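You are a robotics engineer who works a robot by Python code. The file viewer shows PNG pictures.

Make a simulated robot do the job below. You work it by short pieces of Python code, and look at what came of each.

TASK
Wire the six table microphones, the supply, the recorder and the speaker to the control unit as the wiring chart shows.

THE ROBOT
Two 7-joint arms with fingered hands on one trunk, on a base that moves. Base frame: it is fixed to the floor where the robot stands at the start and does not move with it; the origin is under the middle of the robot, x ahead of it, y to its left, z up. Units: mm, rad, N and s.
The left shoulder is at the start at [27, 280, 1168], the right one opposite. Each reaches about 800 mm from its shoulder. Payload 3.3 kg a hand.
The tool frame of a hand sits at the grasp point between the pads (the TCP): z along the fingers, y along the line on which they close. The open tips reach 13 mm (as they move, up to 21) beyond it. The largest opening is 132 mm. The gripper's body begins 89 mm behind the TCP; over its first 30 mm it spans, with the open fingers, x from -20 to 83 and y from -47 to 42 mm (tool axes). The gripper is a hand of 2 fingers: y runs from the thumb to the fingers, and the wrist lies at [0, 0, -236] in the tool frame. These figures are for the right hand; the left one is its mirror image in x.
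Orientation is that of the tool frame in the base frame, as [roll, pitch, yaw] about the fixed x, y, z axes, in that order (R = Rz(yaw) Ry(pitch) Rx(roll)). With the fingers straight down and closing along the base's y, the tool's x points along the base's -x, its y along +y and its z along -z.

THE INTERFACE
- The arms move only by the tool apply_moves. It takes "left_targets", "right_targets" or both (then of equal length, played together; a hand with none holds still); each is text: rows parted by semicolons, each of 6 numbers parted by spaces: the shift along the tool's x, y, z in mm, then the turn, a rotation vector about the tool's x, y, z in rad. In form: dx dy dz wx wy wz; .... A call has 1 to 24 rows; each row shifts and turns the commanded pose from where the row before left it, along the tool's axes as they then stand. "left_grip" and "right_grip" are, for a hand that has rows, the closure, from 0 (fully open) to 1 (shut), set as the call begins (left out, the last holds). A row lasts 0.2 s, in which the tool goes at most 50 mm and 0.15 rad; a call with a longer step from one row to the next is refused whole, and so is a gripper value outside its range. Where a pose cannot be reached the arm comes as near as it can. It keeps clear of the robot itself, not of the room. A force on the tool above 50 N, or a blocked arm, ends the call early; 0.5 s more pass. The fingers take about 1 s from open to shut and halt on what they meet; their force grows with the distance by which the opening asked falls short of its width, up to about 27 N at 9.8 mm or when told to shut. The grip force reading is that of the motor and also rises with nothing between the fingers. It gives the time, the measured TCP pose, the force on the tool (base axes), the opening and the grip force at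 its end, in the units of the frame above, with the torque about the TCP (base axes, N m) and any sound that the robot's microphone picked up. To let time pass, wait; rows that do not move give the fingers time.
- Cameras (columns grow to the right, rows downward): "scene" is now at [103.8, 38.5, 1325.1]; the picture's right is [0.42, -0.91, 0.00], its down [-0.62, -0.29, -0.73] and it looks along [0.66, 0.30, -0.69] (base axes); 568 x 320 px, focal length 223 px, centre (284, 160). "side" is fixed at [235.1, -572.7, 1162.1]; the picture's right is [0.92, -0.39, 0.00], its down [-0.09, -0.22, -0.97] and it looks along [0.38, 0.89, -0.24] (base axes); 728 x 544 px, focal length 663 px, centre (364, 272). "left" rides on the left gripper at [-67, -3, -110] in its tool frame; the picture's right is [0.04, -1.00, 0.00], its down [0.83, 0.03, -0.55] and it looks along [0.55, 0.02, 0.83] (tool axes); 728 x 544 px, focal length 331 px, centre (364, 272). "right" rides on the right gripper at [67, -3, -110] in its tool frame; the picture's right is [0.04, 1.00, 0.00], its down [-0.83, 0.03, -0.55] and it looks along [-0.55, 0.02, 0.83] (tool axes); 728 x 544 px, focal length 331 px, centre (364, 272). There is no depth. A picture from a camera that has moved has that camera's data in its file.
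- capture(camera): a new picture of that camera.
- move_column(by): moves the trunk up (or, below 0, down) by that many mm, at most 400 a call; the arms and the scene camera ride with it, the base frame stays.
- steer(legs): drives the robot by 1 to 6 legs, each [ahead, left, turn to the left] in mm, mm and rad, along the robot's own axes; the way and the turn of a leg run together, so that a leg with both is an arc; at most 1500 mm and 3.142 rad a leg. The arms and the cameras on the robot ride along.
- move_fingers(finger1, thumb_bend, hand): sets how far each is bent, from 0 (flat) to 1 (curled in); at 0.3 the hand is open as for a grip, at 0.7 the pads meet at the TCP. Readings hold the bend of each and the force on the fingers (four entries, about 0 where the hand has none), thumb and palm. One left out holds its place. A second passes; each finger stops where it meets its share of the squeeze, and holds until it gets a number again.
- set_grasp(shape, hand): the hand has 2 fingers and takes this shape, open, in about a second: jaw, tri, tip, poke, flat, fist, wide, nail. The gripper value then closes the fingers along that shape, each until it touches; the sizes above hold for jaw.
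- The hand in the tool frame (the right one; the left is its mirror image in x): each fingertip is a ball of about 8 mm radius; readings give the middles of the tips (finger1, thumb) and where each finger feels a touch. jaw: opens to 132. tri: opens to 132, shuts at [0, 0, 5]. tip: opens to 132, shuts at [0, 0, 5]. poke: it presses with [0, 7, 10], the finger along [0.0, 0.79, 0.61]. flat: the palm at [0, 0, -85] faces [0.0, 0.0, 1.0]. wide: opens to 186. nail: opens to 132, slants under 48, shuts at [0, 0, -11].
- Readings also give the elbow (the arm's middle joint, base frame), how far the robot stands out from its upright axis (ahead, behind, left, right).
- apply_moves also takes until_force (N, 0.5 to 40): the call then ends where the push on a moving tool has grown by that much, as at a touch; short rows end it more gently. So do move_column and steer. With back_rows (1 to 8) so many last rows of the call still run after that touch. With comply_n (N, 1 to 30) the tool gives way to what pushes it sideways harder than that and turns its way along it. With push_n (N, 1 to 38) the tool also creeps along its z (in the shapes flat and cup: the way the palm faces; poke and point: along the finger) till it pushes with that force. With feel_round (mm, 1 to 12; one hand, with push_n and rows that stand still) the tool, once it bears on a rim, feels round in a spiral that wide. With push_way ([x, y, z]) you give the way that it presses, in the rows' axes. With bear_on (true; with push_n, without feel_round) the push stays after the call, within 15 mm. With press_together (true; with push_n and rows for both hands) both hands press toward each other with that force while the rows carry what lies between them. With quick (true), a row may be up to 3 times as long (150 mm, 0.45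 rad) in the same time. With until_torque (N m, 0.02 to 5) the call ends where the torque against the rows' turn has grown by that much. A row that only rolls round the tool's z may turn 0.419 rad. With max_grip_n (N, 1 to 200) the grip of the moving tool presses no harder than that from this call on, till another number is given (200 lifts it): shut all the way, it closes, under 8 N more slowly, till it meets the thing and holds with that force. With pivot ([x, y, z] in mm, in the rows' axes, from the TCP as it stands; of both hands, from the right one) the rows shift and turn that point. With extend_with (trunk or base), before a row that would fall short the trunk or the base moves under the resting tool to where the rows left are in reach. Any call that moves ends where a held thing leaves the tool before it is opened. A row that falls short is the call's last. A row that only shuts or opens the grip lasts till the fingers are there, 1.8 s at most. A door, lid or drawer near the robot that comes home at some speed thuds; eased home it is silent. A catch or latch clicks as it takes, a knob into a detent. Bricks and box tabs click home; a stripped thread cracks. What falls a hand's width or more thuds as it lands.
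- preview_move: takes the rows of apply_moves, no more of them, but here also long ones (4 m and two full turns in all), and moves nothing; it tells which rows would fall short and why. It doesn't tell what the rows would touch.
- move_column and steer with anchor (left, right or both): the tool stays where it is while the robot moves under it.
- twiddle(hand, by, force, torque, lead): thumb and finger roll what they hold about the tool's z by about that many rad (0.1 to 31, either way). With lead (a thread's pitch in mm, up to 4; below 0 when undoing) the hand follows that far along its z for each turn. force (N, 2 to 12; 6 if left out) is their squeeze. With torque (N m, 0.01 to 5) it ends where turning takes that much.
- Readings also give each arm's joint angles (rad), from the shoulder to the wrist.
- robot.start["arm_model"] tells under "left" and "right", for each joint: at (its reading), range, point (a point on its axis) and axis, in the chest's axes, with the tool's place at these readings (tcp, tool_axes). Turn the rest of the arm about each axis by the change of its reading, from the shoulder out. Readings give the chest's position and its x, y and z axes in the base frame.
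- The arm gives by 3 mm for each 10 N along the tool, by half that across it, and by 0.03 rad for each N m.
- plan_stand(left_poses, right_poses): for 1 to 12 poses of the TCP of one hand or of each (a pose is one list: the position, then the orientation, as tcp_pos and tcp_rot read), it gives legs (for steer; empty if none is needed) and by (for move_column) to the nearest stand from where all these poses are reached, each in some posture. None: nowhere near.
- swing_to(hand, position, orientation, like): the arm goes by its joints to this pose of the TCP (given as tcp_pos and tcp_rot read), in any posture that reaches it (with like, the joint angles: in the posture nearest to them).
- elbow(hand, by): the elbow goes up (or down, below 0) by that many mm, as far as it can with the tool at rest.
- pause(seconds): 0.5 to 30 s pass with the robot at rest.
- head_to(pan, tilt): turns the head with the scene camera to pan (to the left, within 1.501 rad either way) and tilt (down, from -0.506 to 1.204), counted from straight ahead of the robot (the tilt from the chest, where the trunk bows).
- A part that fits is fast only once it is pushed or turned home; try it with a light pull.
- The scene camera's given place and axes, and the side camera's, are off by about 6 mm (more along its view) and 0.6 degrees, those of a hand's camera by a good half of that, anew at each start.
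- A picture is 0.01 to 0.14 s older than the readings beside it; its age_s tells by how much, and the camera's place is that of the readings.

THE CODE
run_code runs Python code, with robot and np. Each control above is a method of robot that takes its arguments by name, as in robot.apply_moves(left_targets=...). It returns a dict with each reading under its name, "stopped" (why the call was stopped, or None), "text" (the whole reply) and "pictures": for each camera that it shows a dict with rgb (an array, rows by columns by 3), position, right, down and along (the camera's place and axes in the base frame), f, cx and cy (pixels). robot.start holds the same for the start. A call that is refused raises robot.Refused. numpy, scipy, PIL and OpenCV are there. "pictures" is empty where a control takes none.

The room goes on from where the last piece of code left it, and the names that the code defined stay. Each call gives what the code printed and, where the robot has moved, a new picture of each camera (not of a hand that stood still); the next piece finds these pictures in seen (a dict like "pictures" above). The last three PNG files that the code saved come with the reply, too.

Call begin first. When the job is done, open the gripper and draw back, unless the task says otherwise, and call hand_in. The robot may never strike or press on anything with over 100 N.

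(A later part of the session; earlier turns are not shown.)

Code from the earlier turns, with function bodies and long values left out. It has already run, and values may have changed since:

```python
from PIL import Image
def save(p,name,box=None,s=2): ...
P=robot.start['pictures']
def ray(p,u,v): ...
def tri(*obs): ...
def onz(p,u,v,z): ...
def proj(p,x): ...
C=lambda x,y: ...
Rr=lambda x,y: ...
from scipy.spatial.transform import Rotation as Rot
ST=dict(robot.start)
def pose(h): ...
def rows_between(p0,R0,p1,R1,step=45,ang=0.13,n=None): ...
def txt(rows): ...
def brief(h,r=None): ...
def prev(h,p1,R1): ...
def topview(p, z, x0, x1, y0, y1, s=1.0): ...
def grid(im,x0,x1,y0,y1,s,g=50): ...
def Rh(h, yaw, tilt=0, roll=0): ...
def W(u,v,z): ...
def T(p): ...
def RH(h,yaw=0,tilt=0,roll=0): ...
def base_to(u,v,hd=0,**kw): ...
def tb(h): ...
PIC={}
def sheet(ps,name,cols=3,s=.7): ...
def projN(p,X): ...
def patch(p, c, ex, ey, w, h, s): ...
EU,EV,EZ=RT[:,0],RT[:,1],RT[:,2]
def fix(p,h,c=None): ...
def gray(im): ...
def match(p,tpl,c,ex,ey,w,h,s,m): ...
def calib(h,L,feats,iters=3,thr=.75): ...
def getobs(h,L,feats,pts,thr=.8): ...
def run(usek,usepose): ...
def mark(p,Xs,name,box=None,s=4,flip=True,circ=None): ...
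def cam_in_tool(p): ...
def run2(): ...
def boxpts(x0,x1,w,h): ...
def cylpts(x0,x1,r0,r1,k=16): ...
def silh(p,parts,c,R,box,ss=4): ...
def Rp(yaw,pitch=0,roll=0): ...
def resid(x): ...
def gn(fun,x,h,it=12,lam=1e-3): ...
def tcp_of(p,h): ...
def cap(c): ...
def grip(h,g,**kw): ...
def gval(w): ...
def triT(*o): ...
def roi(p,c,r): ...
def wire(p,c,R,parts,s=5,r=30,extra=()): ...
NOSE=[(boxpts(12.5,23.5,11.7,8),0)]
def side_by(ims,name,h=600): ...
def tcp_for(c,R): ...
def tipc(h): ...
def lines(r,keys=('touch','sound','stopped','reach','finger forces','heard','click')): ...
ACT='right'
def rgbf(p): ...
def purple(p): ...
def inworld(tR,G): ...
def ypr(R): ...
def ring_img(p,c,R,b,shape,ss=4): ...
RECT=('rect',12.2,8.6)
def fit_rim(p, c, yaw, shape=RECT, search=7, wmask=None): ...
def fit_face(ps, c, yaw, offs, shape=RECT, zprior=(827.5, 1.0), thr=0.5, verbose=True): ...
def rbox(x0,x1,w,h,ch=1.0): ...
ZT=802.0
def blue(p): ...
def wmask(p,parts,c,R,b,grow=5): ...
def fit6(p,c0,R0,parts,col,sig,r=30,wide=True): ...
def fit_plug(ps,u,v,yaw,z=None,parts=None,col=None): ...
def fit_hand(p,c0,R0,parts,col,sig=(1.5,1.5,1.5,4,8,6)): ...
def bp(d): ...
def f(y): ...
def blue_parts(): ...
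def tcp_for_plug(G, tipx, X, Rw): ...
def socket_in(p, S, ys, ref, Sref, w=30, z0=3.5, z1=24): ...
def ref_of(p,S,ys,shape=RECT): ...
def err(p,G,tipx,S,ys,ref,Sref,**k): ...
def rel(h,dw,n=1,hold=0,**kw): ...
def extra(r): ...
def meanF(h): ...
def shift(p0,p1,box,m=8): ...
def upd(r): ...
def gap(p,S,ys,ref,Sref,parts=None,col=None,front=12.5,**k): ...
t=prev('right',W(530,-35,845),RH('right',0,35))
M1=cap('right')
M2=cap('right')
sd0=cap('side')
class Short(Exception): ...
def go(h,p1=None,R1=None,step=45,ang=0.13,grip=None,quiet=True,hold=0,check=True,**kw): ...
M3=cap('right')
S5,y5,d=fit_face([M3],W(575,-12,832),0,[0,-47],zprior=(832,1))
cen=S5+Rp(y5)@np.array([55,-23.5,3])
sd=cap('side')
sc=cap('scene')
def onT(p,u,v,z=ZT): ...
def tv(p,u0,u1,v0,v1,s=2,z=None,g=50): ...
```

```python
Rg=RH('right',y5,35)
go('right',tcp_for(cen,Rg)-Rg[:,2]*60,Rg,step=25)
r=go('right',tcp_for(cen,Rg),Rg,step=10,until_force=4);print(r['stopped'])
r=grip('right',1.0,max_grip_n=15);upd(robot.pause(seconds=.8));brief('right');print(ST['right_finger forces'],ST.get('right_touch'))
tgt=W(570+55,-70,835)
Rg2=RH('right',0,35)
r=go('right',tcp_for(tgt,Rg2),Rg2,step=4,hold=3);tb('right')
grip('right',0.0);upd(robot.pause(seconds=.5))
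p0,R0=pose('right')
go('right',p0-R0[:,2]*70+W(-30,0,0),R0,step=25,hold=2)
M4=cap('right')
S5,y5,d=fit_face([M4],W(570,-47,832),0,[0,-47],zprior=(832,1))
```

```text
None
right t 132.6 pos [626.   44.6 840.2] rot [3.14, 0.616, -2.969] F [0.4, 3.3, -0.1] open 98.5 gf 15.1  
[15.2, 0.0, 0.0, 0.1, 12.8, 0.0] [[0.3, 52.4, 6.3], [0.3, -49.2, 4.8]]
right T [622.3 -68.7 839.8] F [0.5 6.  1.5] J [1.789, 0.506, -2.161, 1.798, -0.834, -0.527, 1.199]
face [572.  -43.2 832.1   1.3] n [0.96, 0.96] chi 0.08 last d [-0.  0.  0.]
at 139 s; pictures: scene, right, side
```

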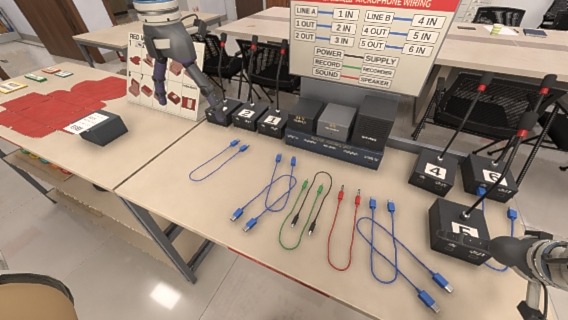

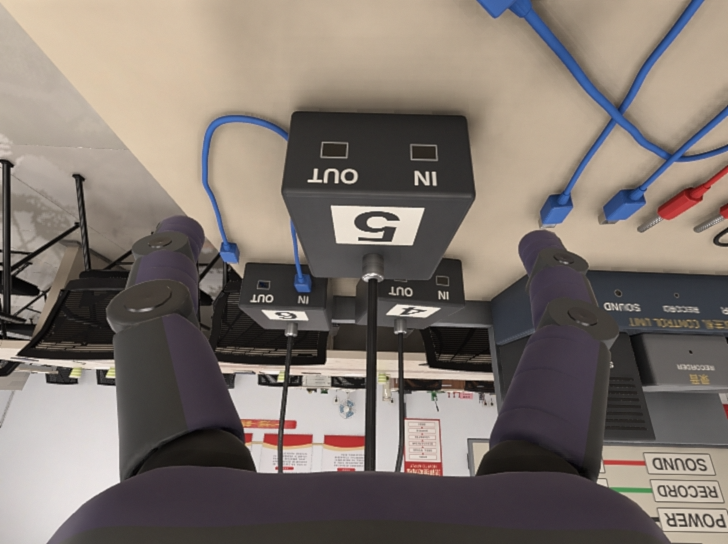

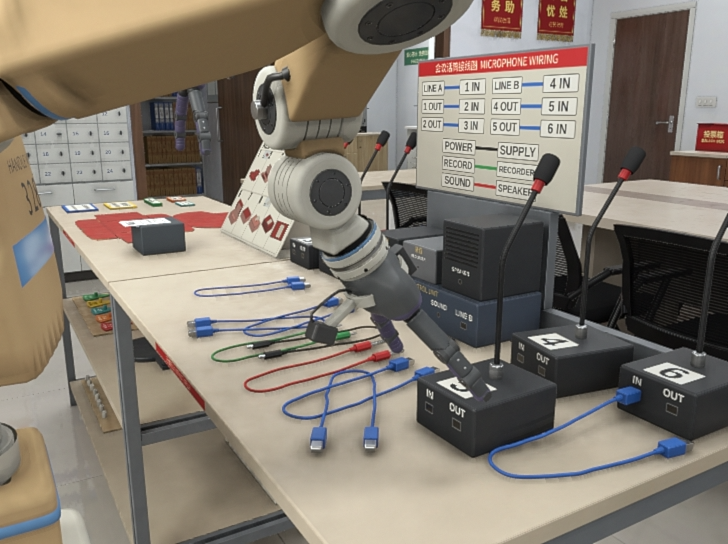

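```python
KIND={'blue':dict(parts=blue_parts(),col=blue,zc=6.0,w=15,tipx=25.5,front=12.5,shape=RECT,nose=NOSE,back=2.0)}
def pick(h,u,v,yaw,kind='blue',tilt=20,side=0,hover=50,lift=25,op=None,name='a.png',dz=0,close=True,mg=200):
    global ACT;ACT=h
    K=KIND[kind];op=op or K['w']+11;z=ZT+K['zc']+dz
    fp=lambda p,x: fit_plug([p],x[0],x[1],x[2],z,K['parts'],K['col'])
    x=np.array([u,v,yaw],float)
    def tgt(x,up): 
        Rg=RH(h,x[2],tilt);return tcp_for(W(x[0],x[1],ZT+8+up)+Rp(x[2])@np.array([-K['back'],side,0]),Rg),Rg
    go(h,*tgt(x,hover),grip=gval(op),hold=3,step=35)
    p=cap(h);x1,e=fp(p,x);print('fit1',x1,e);ims=[wire(p,W(x1[0],x1[1],z),Rp(x1[2]),K['parts']+K['nose'],r=45)]
    if e>.13 or np.hypot(*(x1[:2]-x[:2]))>20: side_by(ims,name);raise Short('bad plug fit')
    go(h,*tgt(x1,16),hold=3,step=15)
    p=cap(h);x2,e=fp(p,x1);print('fit2',x2,e)
    if e>.13: side_by(ims,name);raise Short('bad plug fit')
    t,Rg=tgt(x2,0);t0=p['tcp'][0];d=t-t0
    go(h,pose(h)[0]+[d[0],d[1],0],Rg,hold=1)
    r=rel(h,[0,0,d[2]-3],n=int(abs(d[2]-3)/2.5),until_force=2.5)
    zt=tipc(h)[2];print('down: tip z',zt.round(1),bool(r['stopped']),ST.get(h+'_touch'))
    p=cap(h);x3,e=fp(p,x2);t,Rt=p['tcp'];G0=(Rt.T@(W(x3[0],x3[1],z)-t),Rt.T@Rp(x3[2]))
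    off=Rp(x3[2]).T@(t+Rt[:,2]*5-W(x3[0],x3[1],z));print('fit3',x3,e,'tips-plug',off.round(1))
    ims.append(wire(p,W(x3[0],x3[1],z),Rp(x3[2]),K['parts']+K['nose'],r=35))
    if zt>ZT+10.3 or abs(off[1])>(op-K['w'])/2 or abs(off[0]+K['back'])>4 or not close:
        side_by(ims,name)
        if not close: return G0
        raise Short('not well placed')
    if abs(off[1])>1: rel(h,Rp(x3[2])[:,1]*-off[1]*.8,1,1)
    G0=(G0[0]*[1,0,1]+[0,-.3,0],G0[1])
    grip(h,1.0,max_grip_n=mg);upd(robot.pause(seconds=.6))
    go(h,pose(h)[0]+[0,0,lift],None,step=8,hold=2,check=False)
    p=cap(h);G=fit_hand(p,*inworld(p['tcp'],G0),K['parts'],K['col'],(1,1,1,3,6,6));c,R=inworld(p['tcp'],G)
    print('held',G[0].round(1),G[2:],'ypr',ypr(R),'open',ST[h+'_opening'],'gf',ST[h+'_gripper_force'])
    ims.append(wire(p,c,R,K['parts']+K['nose'],r=35));side_by(ims,name,520)
    return G
def level(G,h,yaw):
    return Rp(yaw)
def carry(h,G,u,v,z,yaw,pitch=0,**kw):
    return go(h,*tcp_for_plug(G,0,W(u,v,z),Rp(yaw,pitch)),**kw)
def lay(h,G,u,v,yaw,kind='blue',up=40):
    K=KIND[kind]
    carry(h,G,u,v,ZT+K['zc']+10,yaw,step=15,hold=1)
    r=rel(h,[0,0,-14],n=6,until_force=2.5);print('lay z',tipc(h)[2].round(1),bool(r['stopped']))
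    grip(h,gval(K['w']+11));upd(robot.pause(seconds=.5))
    go(h,pose(h)[0]+[0,0,up],None,step=15,hold=2,check=False)
sd=cap('side');print(onT(sd,672,447,808))
go('right',W(520,-190,900),RH('right',0,25),grip=gval(26))
base_to(190,170)
go('right',W(690,-205,880),RH('right',0,20),hold=2,quiet=False)
p=cap('right');Image.fromarray(tv(p,600,850,-280,-80,4,808,25)).save('a.png')
```

```text
[ 773. -208.  808.]
base [192.7 166.4] -0.14 None
right T [ 692.2 -203.3  877.4] F [-0.1  0.2 -0.9] J [1.948, 0.843, -2.149, 1.674, -0.988, -0.061, 0.812]
at 143 s; pictures: scene, right, left, side, a.png
```

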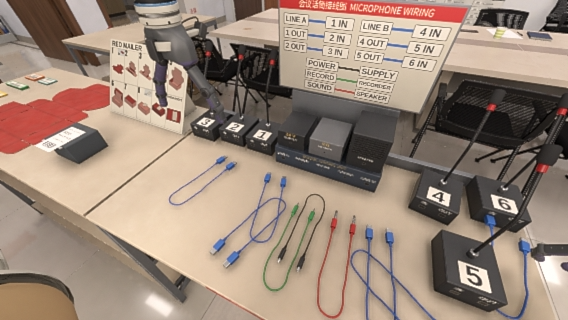

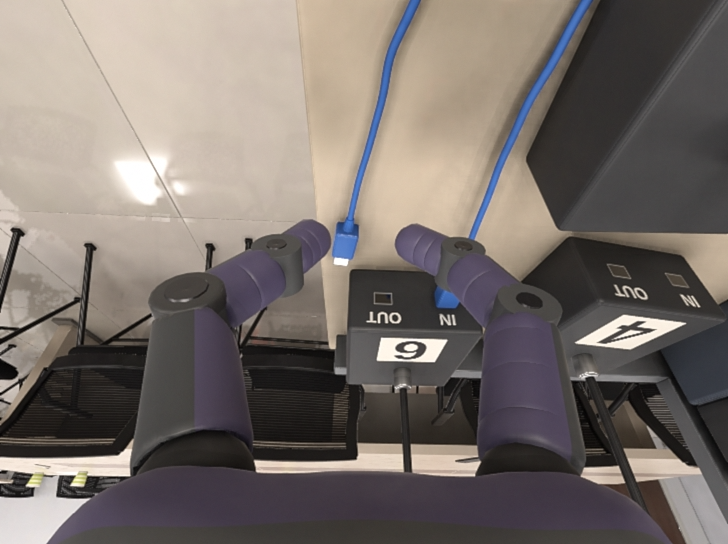

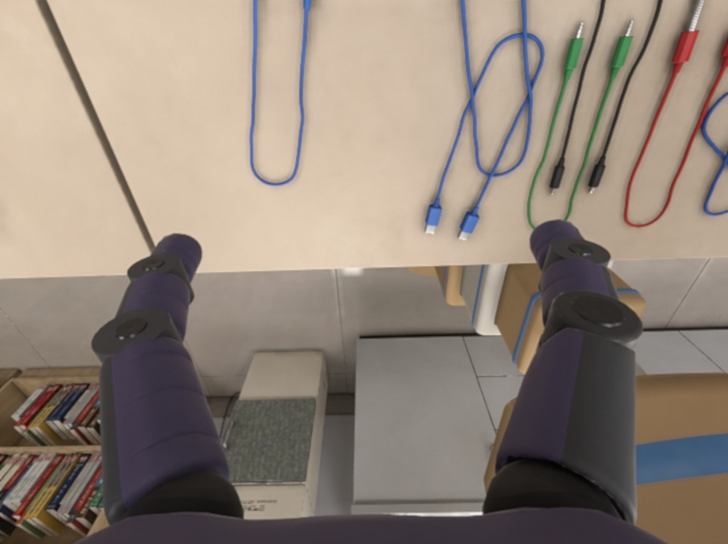

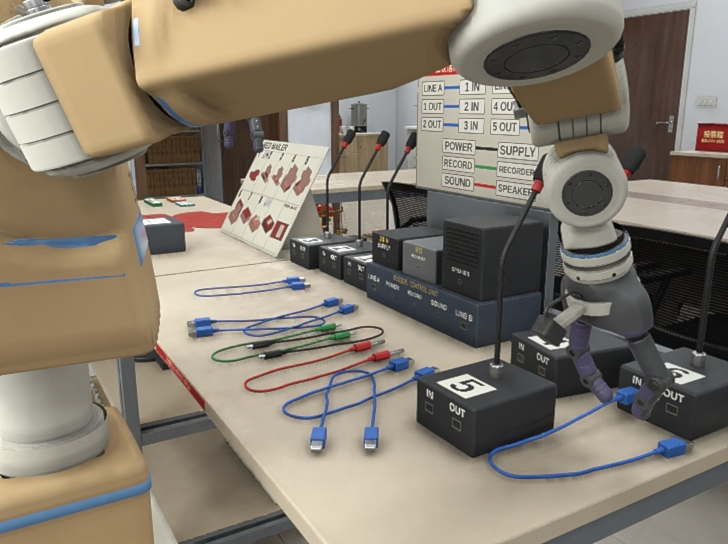

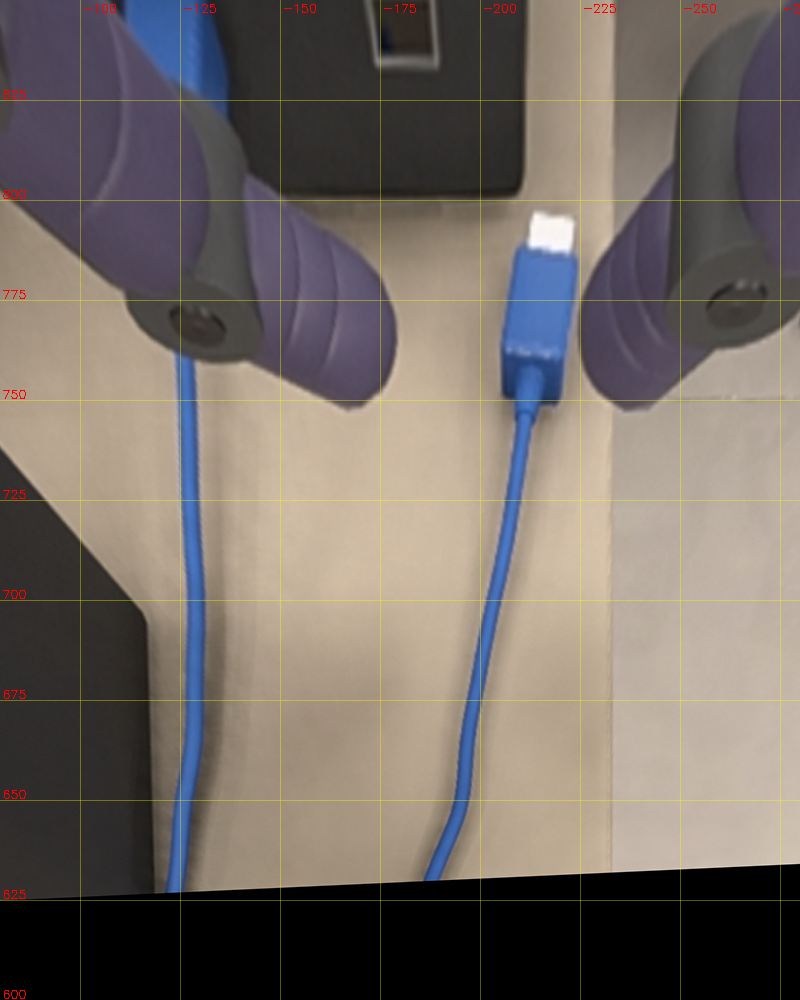

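```python
G=pick('right',770,-215,-5)
carry('right',G,700,-190,835,0,step=20)
carry('right',G,610,-185,830,0,step=20,hold=2)
```

```text
fit1 [ 769.15 -215.33   -8.7   808.  ] 0.028
fit2 [ 767.59 -214.5    -8.8   808.  ] 0.04
down: tip z 810.4 True None
fit3 [ 769.66 -215.43   -8.7   808.  ] 0.03 tips-plug [-2.9 -0.7  3.1]
held [-2.3 -0.1  9.4] (array([ 0.8,  0.2, -0.2, -0.3,  3.4,  0.1]), 0.022) ypr [-8.6 -3.3 -0.3] open 12.3 gf 12.4
at 155 s; pictures: scene, right, side, a.png
```

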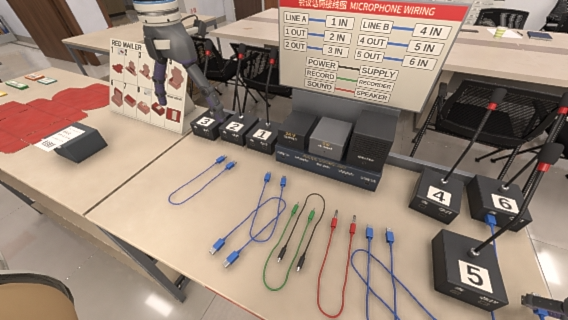

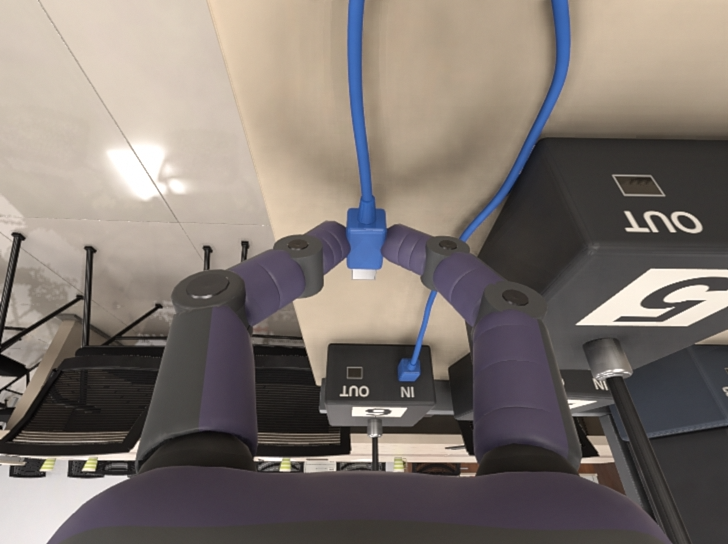

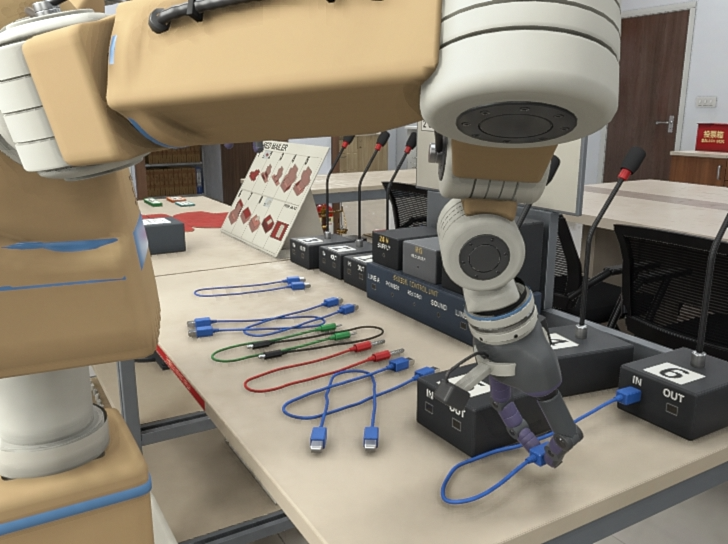

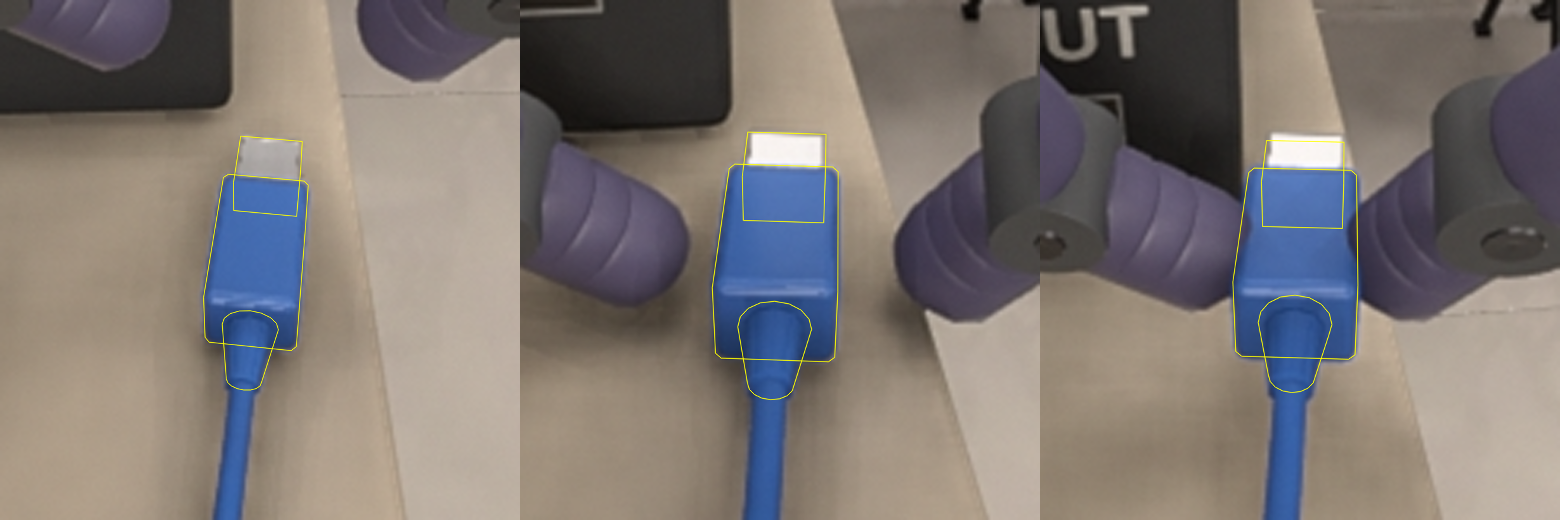

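```python
lay('right',G,605,-182,0,up=70)
go('right',W(560,-200,950),RH('right',0,10),quiet=False)
base_to(100,170)
print(ST['left_joint angles'])
tb('left')
pL,RL=pose('left')
# turn left hand about vertical (+180) in two halves
for a in (90,180):
    print(prev('left',pL,Rot.from_euler('z',a,degrees=True).as_matrix()@RL)[:150])
    go('left',pL,Rot.from_euler('z',a*0.999,degrees=True).as_matrix()@RL)
tb('left');print(pose('left')[1].round(2),RH('left',0,0).round(2))
```

```text
lay z 811.2 True
right T [ 563.5 -198.9  952.7] F [ 0.9  0.2 -0.9] J [2.302, 1.007, -2.115, 2.128, -1.353, 0.176, 1.066]
base [101.3 175.3] 0.32 None
[2.651, 0.565, -2.452, 1.545, -1.463, 0.822, -2.51]
left T [ 484.7  549.4 1097.8] F [-0.8 -0.3  0.3] J [2.651, 0.565, -2.452, 1.545, -1.463, 0.822, -2.51]
every row is in reach
left fingertips at the last pose, as now bent (base frame): [[337.0, 596.0, 1094.0], [484.0, 616.0, 1094.0]]
every row is in reach
left fingertips at the last pose, as now bent (base frame): [[421.0, 534.0, 1092.0], [401.0, 682.0, 1093.0]]
left T [ 484.7  550.8 1098. ] F [-0.  -0.3  0.4] J [2.676, 0.557, -2.494, 1.566, -1.419, 0.833, 0.653]
[[ 0.99  0.13  0.  ]
 [ 0.13 -0.99  0.  ]
 [ 0.   -0.   -1.  ]] [[ 0.99  0.13  0.  ]
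 [ 0.13 -0.99  0.  ]
 [ 0.    0.   -1.  ]]
at 170 s; pictures: scene, right, left, side
```

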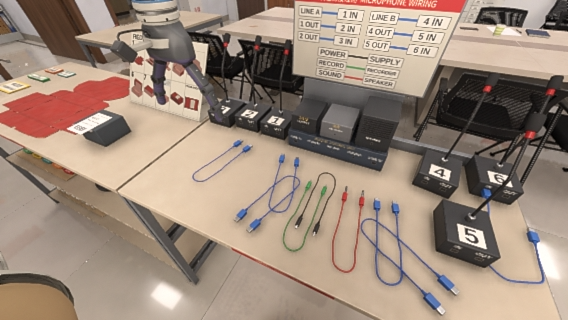

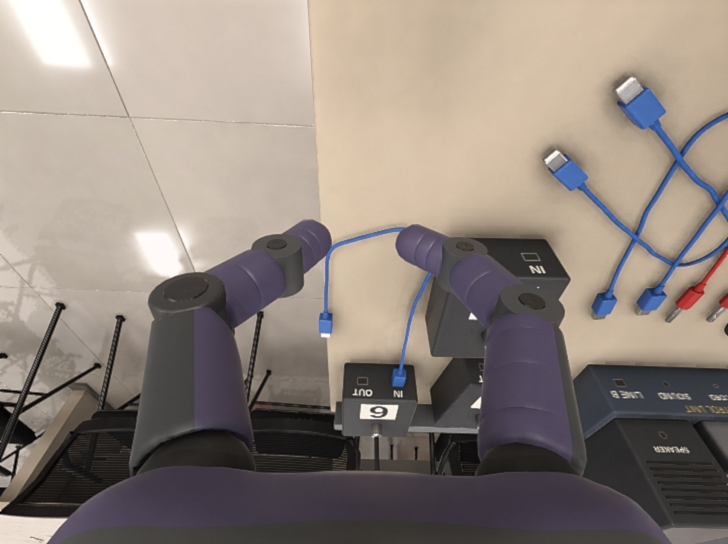

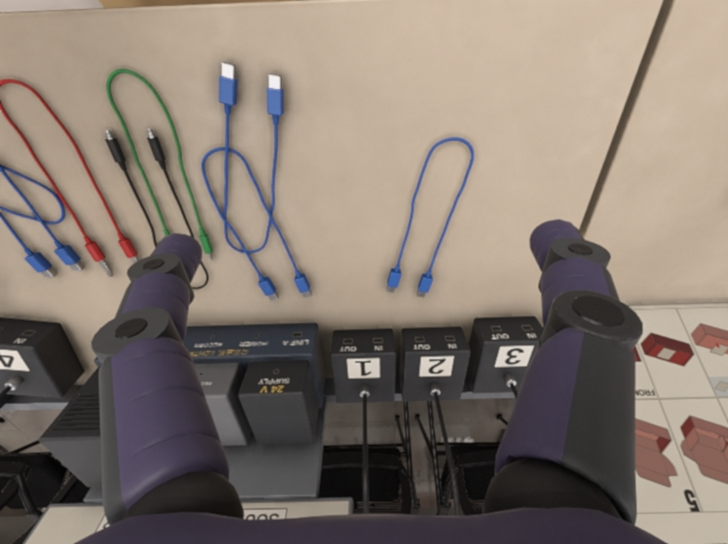

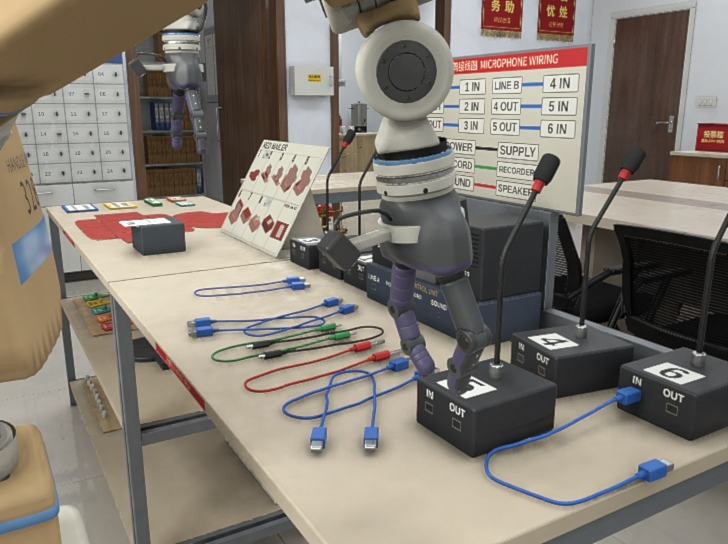

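```python
print('leg foot',onT(P['right'],313,117,0),onT(PIC['r0'],203,70,0),onT(PIC['r0'],537,88,0))
print('base corners',onT(P['right'],268,50,150),onT(P['right'],455,45,150),onT(P['right'],364,66,150))
p=cap('right');sd=cap('side')
print('plug',triT((p,326,324),(sd,655,470)),'corner',triT((p,330,247),(sd,560,502)))
upd(robot.head_to(pan=-1.2,tilt=0.6));s1=cap('scene')
upd(robot.head_to(pan=-0.5,tilt=1.1));s2=cap('scene')
side_by([s1['rgb'],s2['rgb']],'a.png',480)
save(sd,'b.png',(470,360,728,540),5)
```

```text
leg foot [ 386. -218.    0.] [ 387. -221.    0.] [392. 822.   0.]
base corners [ 185. -291.  150.] [219. 229. 150.] [246. -27. 150.]
plug (array([ 709.4, -232.5,  811. ]), [1.4, 1.4]) corner (array([ 587.3, -224. ,  811.6]), [0.3, 0.3])
at 174 s; pictures: scene, side, a.png, b.png
```

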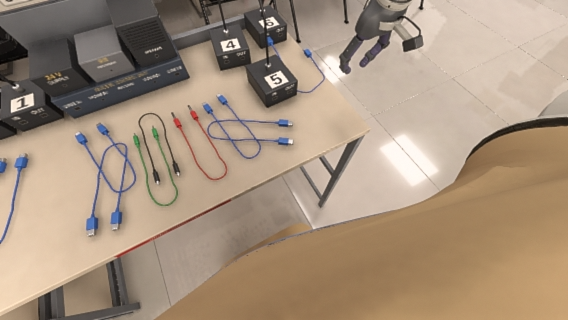

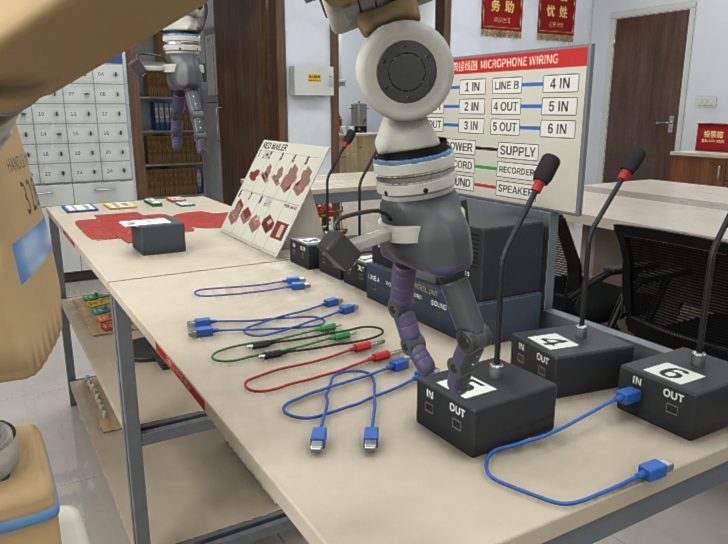

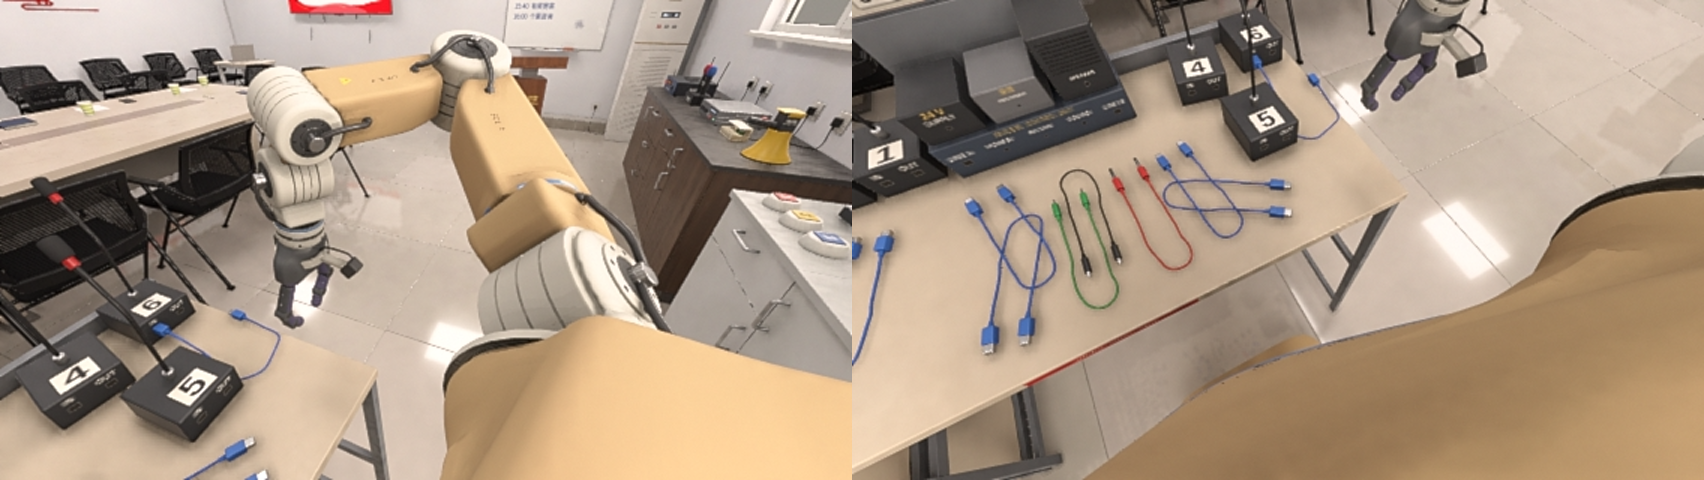

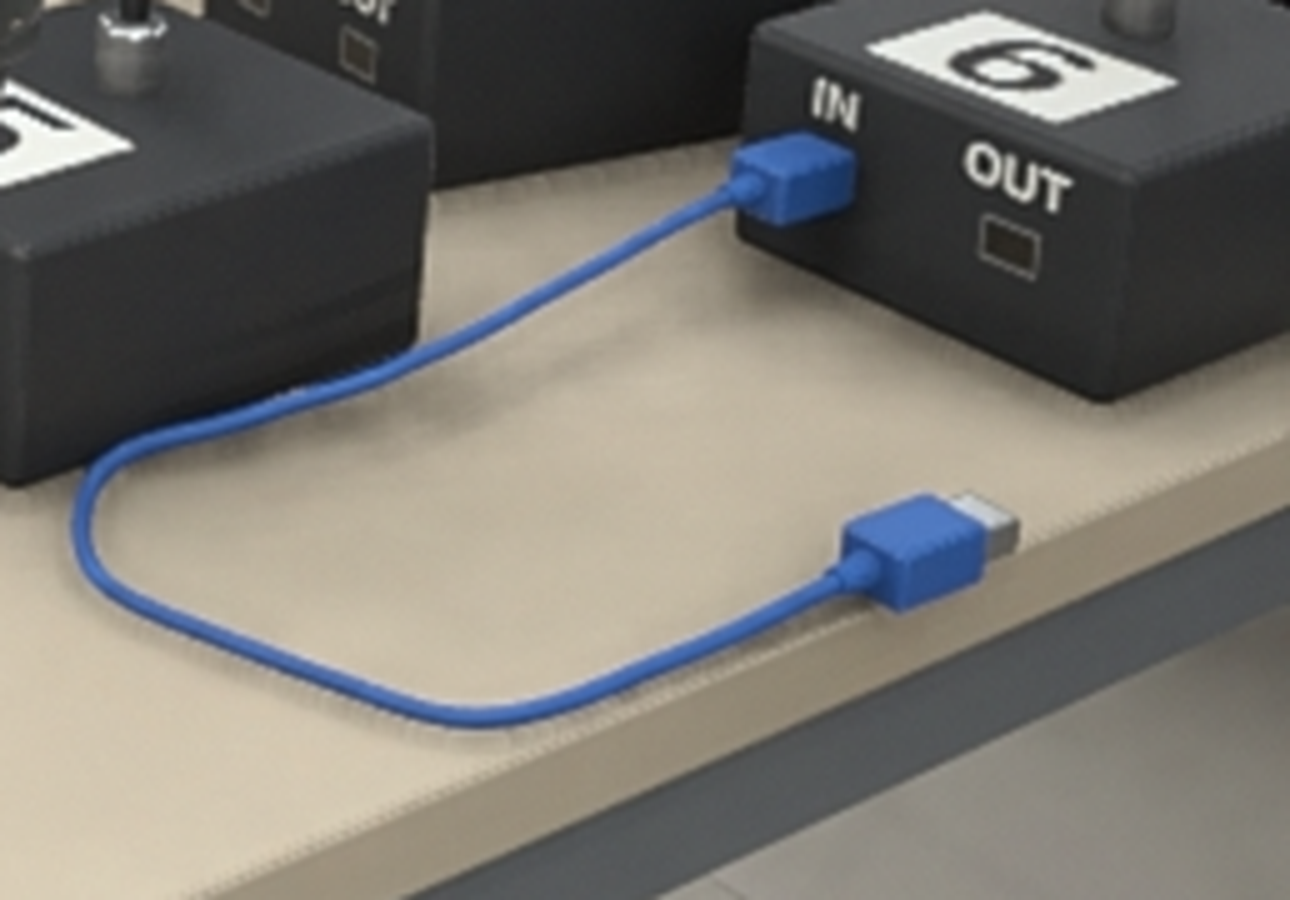

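```python
print('cabinet',onT(s1,735/1.5,192/1.5,850),onT(s1,680/1.5,325/1.5,0),onT(s1,850/1.5,320/1.5,850))
upd(robot.head_to(pan=0.0,tilt=0.75))
base_to(110,-40)
tb('right');tb('left')
go('right',W(620,-235,900),RH('right',0,20),quiet=False)
G=pick('right',707,-232,-3)
```

```text
cabinet [ -418. -1209.   850.] [ -632. -1493.     0.] [-437. -626.  850.]
base [107.7 -41.5] 0.03 None
right T [ 475.3 -410.2  952.7] F [0.2 0.1 0.2] J [2.304, 1.005, -2.115, 2.126, -1.356, 0.18, 1.066]
left T [ 493.2  335.8 1099. ] F [-0.3  0.3 -0.1] J [2.676, 0.555, -2.492, 1.566, -1.419, 0.833, 0.649]
right T [ 621.9 -233.2  899.5] F [-0.3 -0.3  0.6] J [1.93, 0.337, -2.035, 1.581, -1.101, -0.033, 1.243]
fit1 [ 711.61 -234.05   -2.2   808.  ] 0.042
fit2 [ 711.47 -232.7    -2.2   808.  ] 0.048
down: tip z 810.9 False [[5.5, 20.1, 14.8], None]
fit3 [ 711.43 -233.46   -2.2   808.  ] 0.036 tips-plug [-3.4 -1.3  2.5]
held [-3.2 -0.1 10. ] (array([ 1.3,  0.2, -1.1, -0.5,  2.9, -0.2]), 0.021) ypr [-2.2 -3.  -0.9] open 12.2 gf 12.4
at 188 s; pictures: scene, right, left, side, a.png
```

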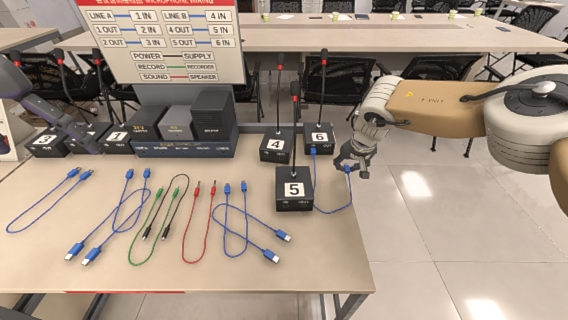

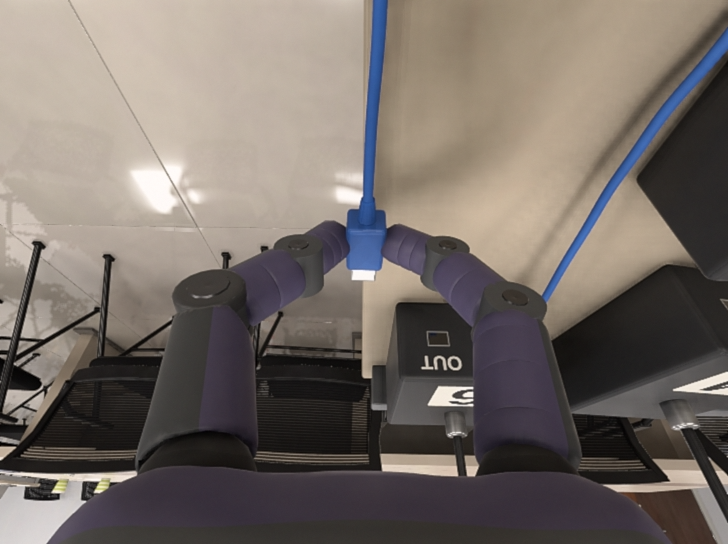

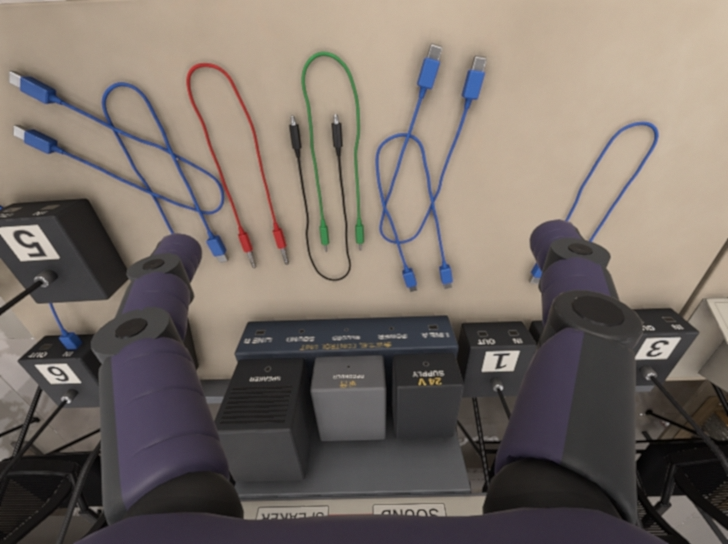

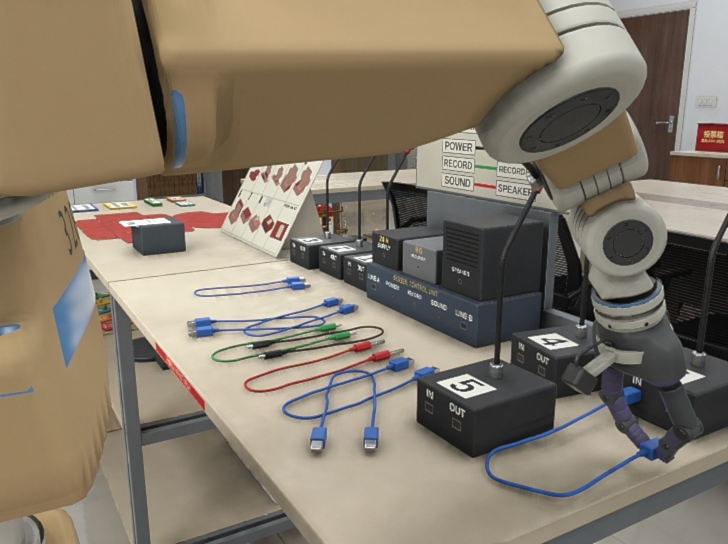

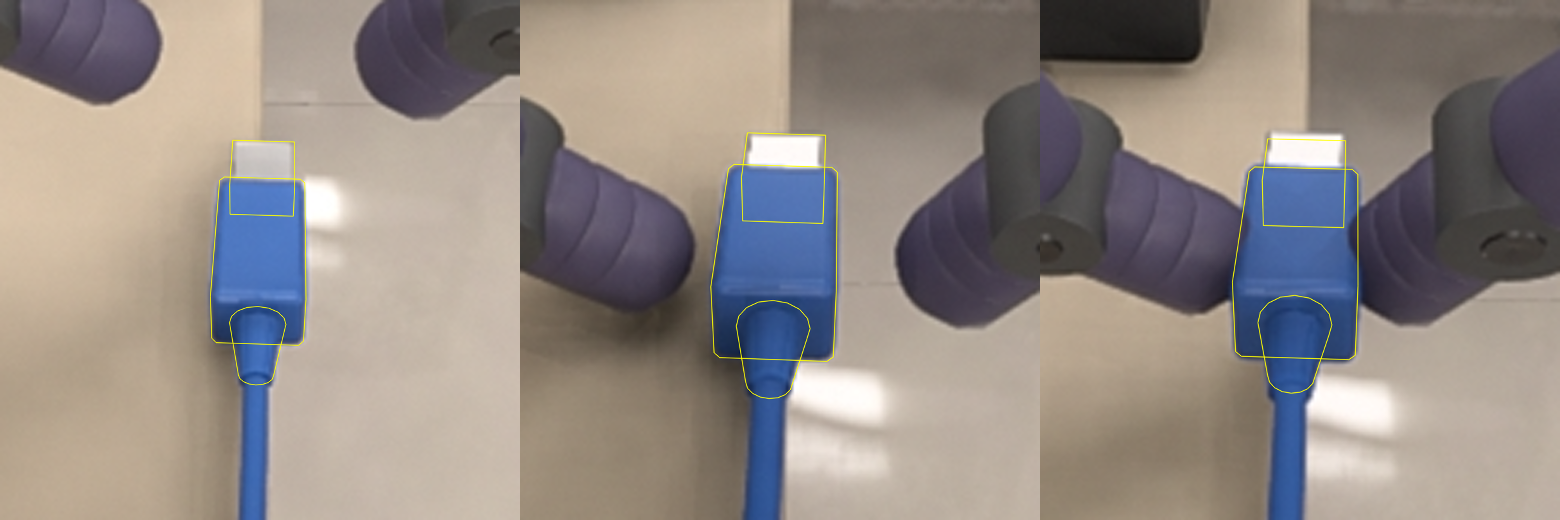

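```python
def refit(h,G,kind='blue',p=None,sig=(.3,1,.3,2,6,6)):
    K=KIND[kind];p=p or cap(h)
    G2=fit_hand(p,*inworld(p['tcp'],G),K['parts'],K['col'],sig)
    return G2,p
p=cap('right');t,Rt=p['tcp']
# undo the biased part of the fit: start from level plug
G0=(np.array([-3.2,-.1,10.])-G[1]@np.array([1.3,0,-1.1]),G[1]@Rot.from_rotvec(np.radians([.5,-2.9,0])).as_matrix())
G,p=refit('right',G0,p=p);print(G[0].round(1),G[2:],ypr(inworld(p['tcp'],G)[1]))
ims=[wire(p,*inworld(p['tcp'],G),blue_parts()+NOSE,r=35)]
carry('right',G,620,-200,840,0,step=20)
carry('right',G,540,-175,840,5,step=20,hold=2);tb('right')
carry('right',G,525,-125,836,5,step=15,hold=2);tb('right')
B1p=cap('right')
G,p=refit('right',G0,p=B1p);print(G[0].round(1),G[2:],ypr(inworld(p['tcp'],G)[1]))
ims.append(wire(p,*inworld(p['tcp'],G),blue_parts()+NOSE,r=35));side_by(ims,'a.png')
```

```text
[-2.6 -0.1  8.7] (array([ 0.2, -0.1, -0.2, -0.5,  4.3,  0. ]), 0.023) [-2.2 -4.4 -0.9]
right T [ 534.6 -175.8  846.5] F [-0.4  0.9 -0.1] J [1.827, 0.262, -2.035, 1.983, -1.11, -0.394, 1.599]
right T [ 520.7 -126.6  841.4] F [ 0.1 -0.   0. ] J [1.803, 0.075, -2.014, 1.906, -1.159, -0.375, 1.717]
[-2.6  0.2  8.3] (array([0.1, 0.3, 0.2, 0.1, 3.9, 0.8]), 0.054) [6.1 0.7 0.4]
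at 193 s; pictures: scene, right, side, a.png
```

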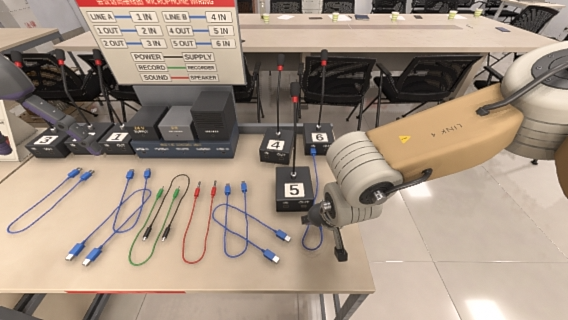

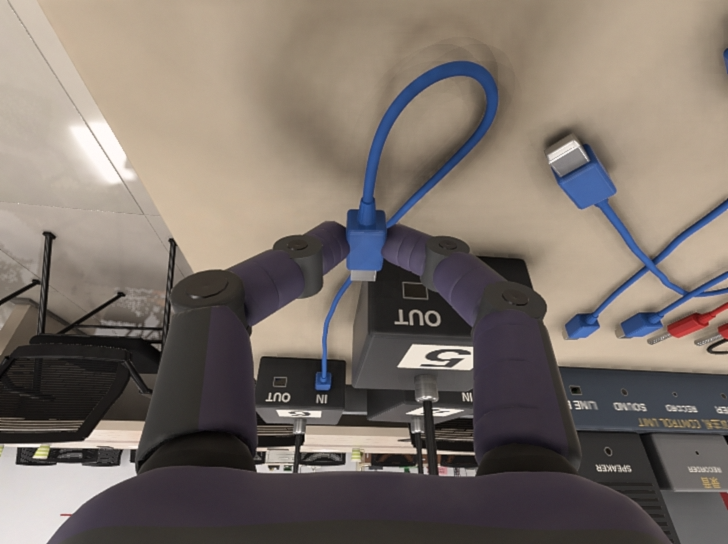

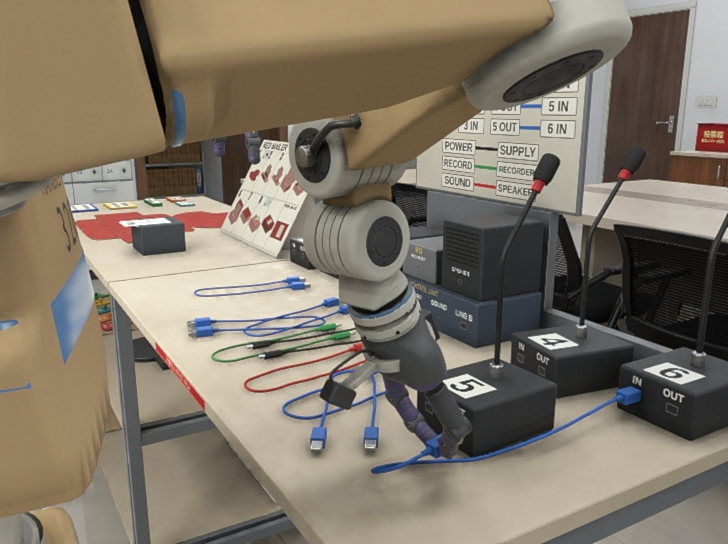

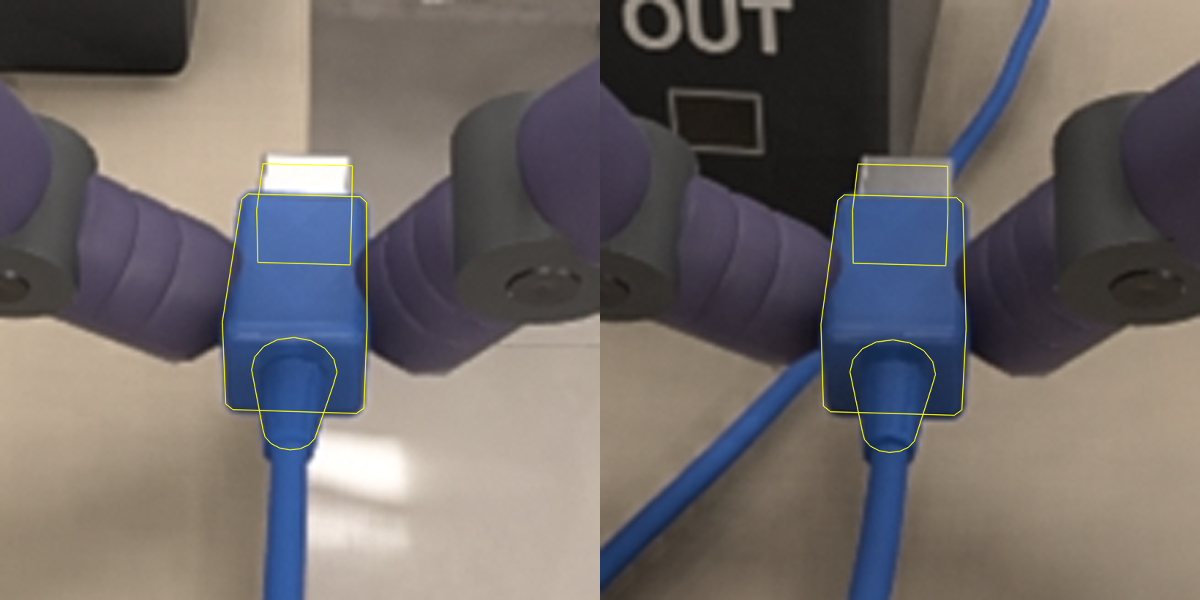

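```python
G=G0
carry('right',G,528,-100,836,1,step=15,hold=2)
B2p=cap('right')
S5o,y5,d=fit_face([M4,B1p,B2p],W(572,-90,832),1.3,[0,47],zprior=(832,1),thr=.7)
RL=RH('left',-85,35)
grip('left',0.98)
print(prev('left',W(600,60,950),RL))
go('left',W(600,60,950),RL,hold=2,quiet=False)
LC=[cap('left')]
print(prev('left',tcp_for(W(638,-38,866),RL),RL))
```

```text
face [573.  -90.7 831.7   1.3] n [0.96, 0.96, 0.71] chi 0.36 last d [0. 0. 0.]
every row is in reach
left fingertips at the last pose, as now bent (base frame): [[579.0, 130.0, 947.0], [604.0, 136.0, 947.0]]
left T [596.7  58.9 950.3] F [0.2 1.2 0.3] J [1.967, 0.438, -2.115, 1.443, -0.583, 0.592, -0.202]
every row is in reach
left fingertips at the last pose, as now bent (base frame): [[632.0, 43.0, 867.0], [650.0, 47.0, 867.0]]
at 204 s; pictures: scene, right, left, side
```

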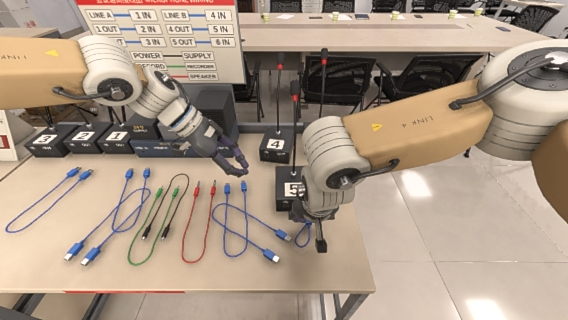

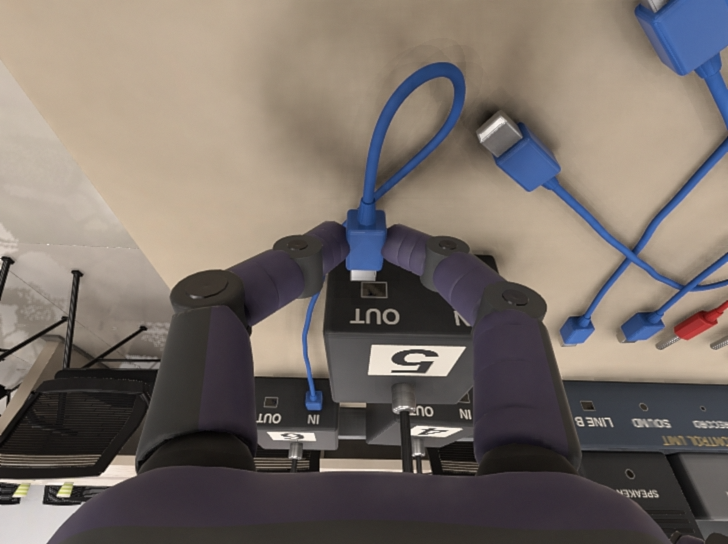

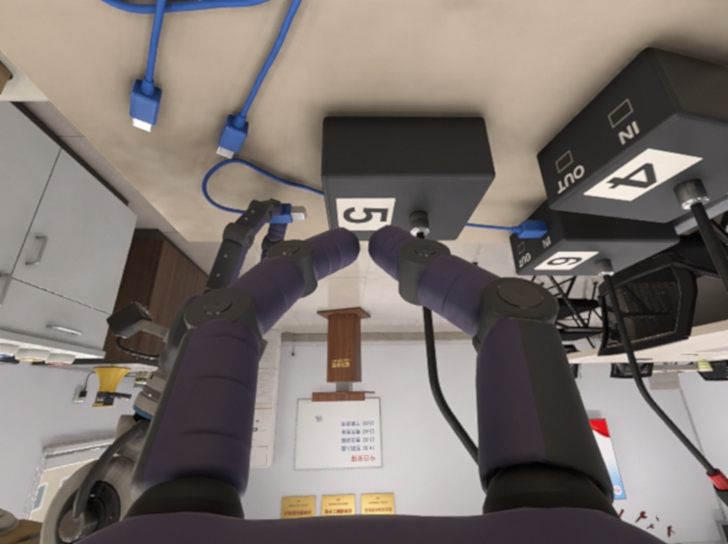

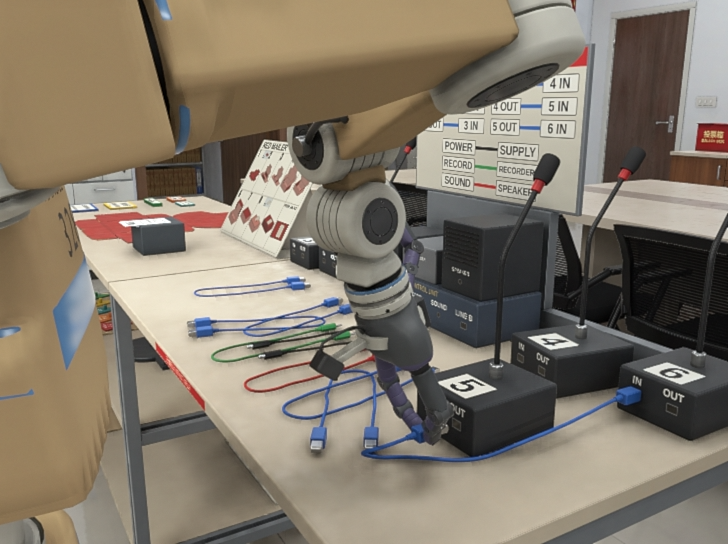

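```python
go('left',tcp_for(W(630,-38,885),RL),RL,step=25,hold=1)
r=rel('left',[0,0,-26],n=9,until_force=3);print(T(tipc('left')).round(1),r['stopped'])
pw=(pose('left')[1].T@np.array([0,0,-1.])).round(4).tolist()
r=upd(robot.apply_moves(left_targets=txt([np.zeros(6)]*8),push_n=22,push_way=pw,bear_on=True))
print(extra(r),T(meanF('left')).round(1),T(tipc('left')).round(1),ST['left_finger forces'],ST.get('left_touch'))
r=upd(robot.pause(seconds=1));print(T(meanF('left')).round(1),T(meanF('right')).round(1))
B3p=cap('right');LC.append(cap('left'))
fit_face([B3p],S5o,y5,[0],zprior=(832,1),thr=.7)
```

```text
[631.8 -39.2 869.4] stopped in row 8 (left hand): the force on the tool changed by as much as was asked; the commanded pose now lies on the row's line, as far along as the tool got
[] [-0.2 -0.1 18. ] [636.4 -39.6 866.2] [0.1, 0.0, 0.1, 0.0, 22.6, 0.1] [None, [-3.9, -4.8, 9.4]]
[ 2.8 -1.2 20.8] [-0.3 -0.  -0. ]
face [573.  -90.7 832.    1.3] n [] chi 0.0 last d [0. 0. 0.]
at 211 s; pictures: scene, left, side
```

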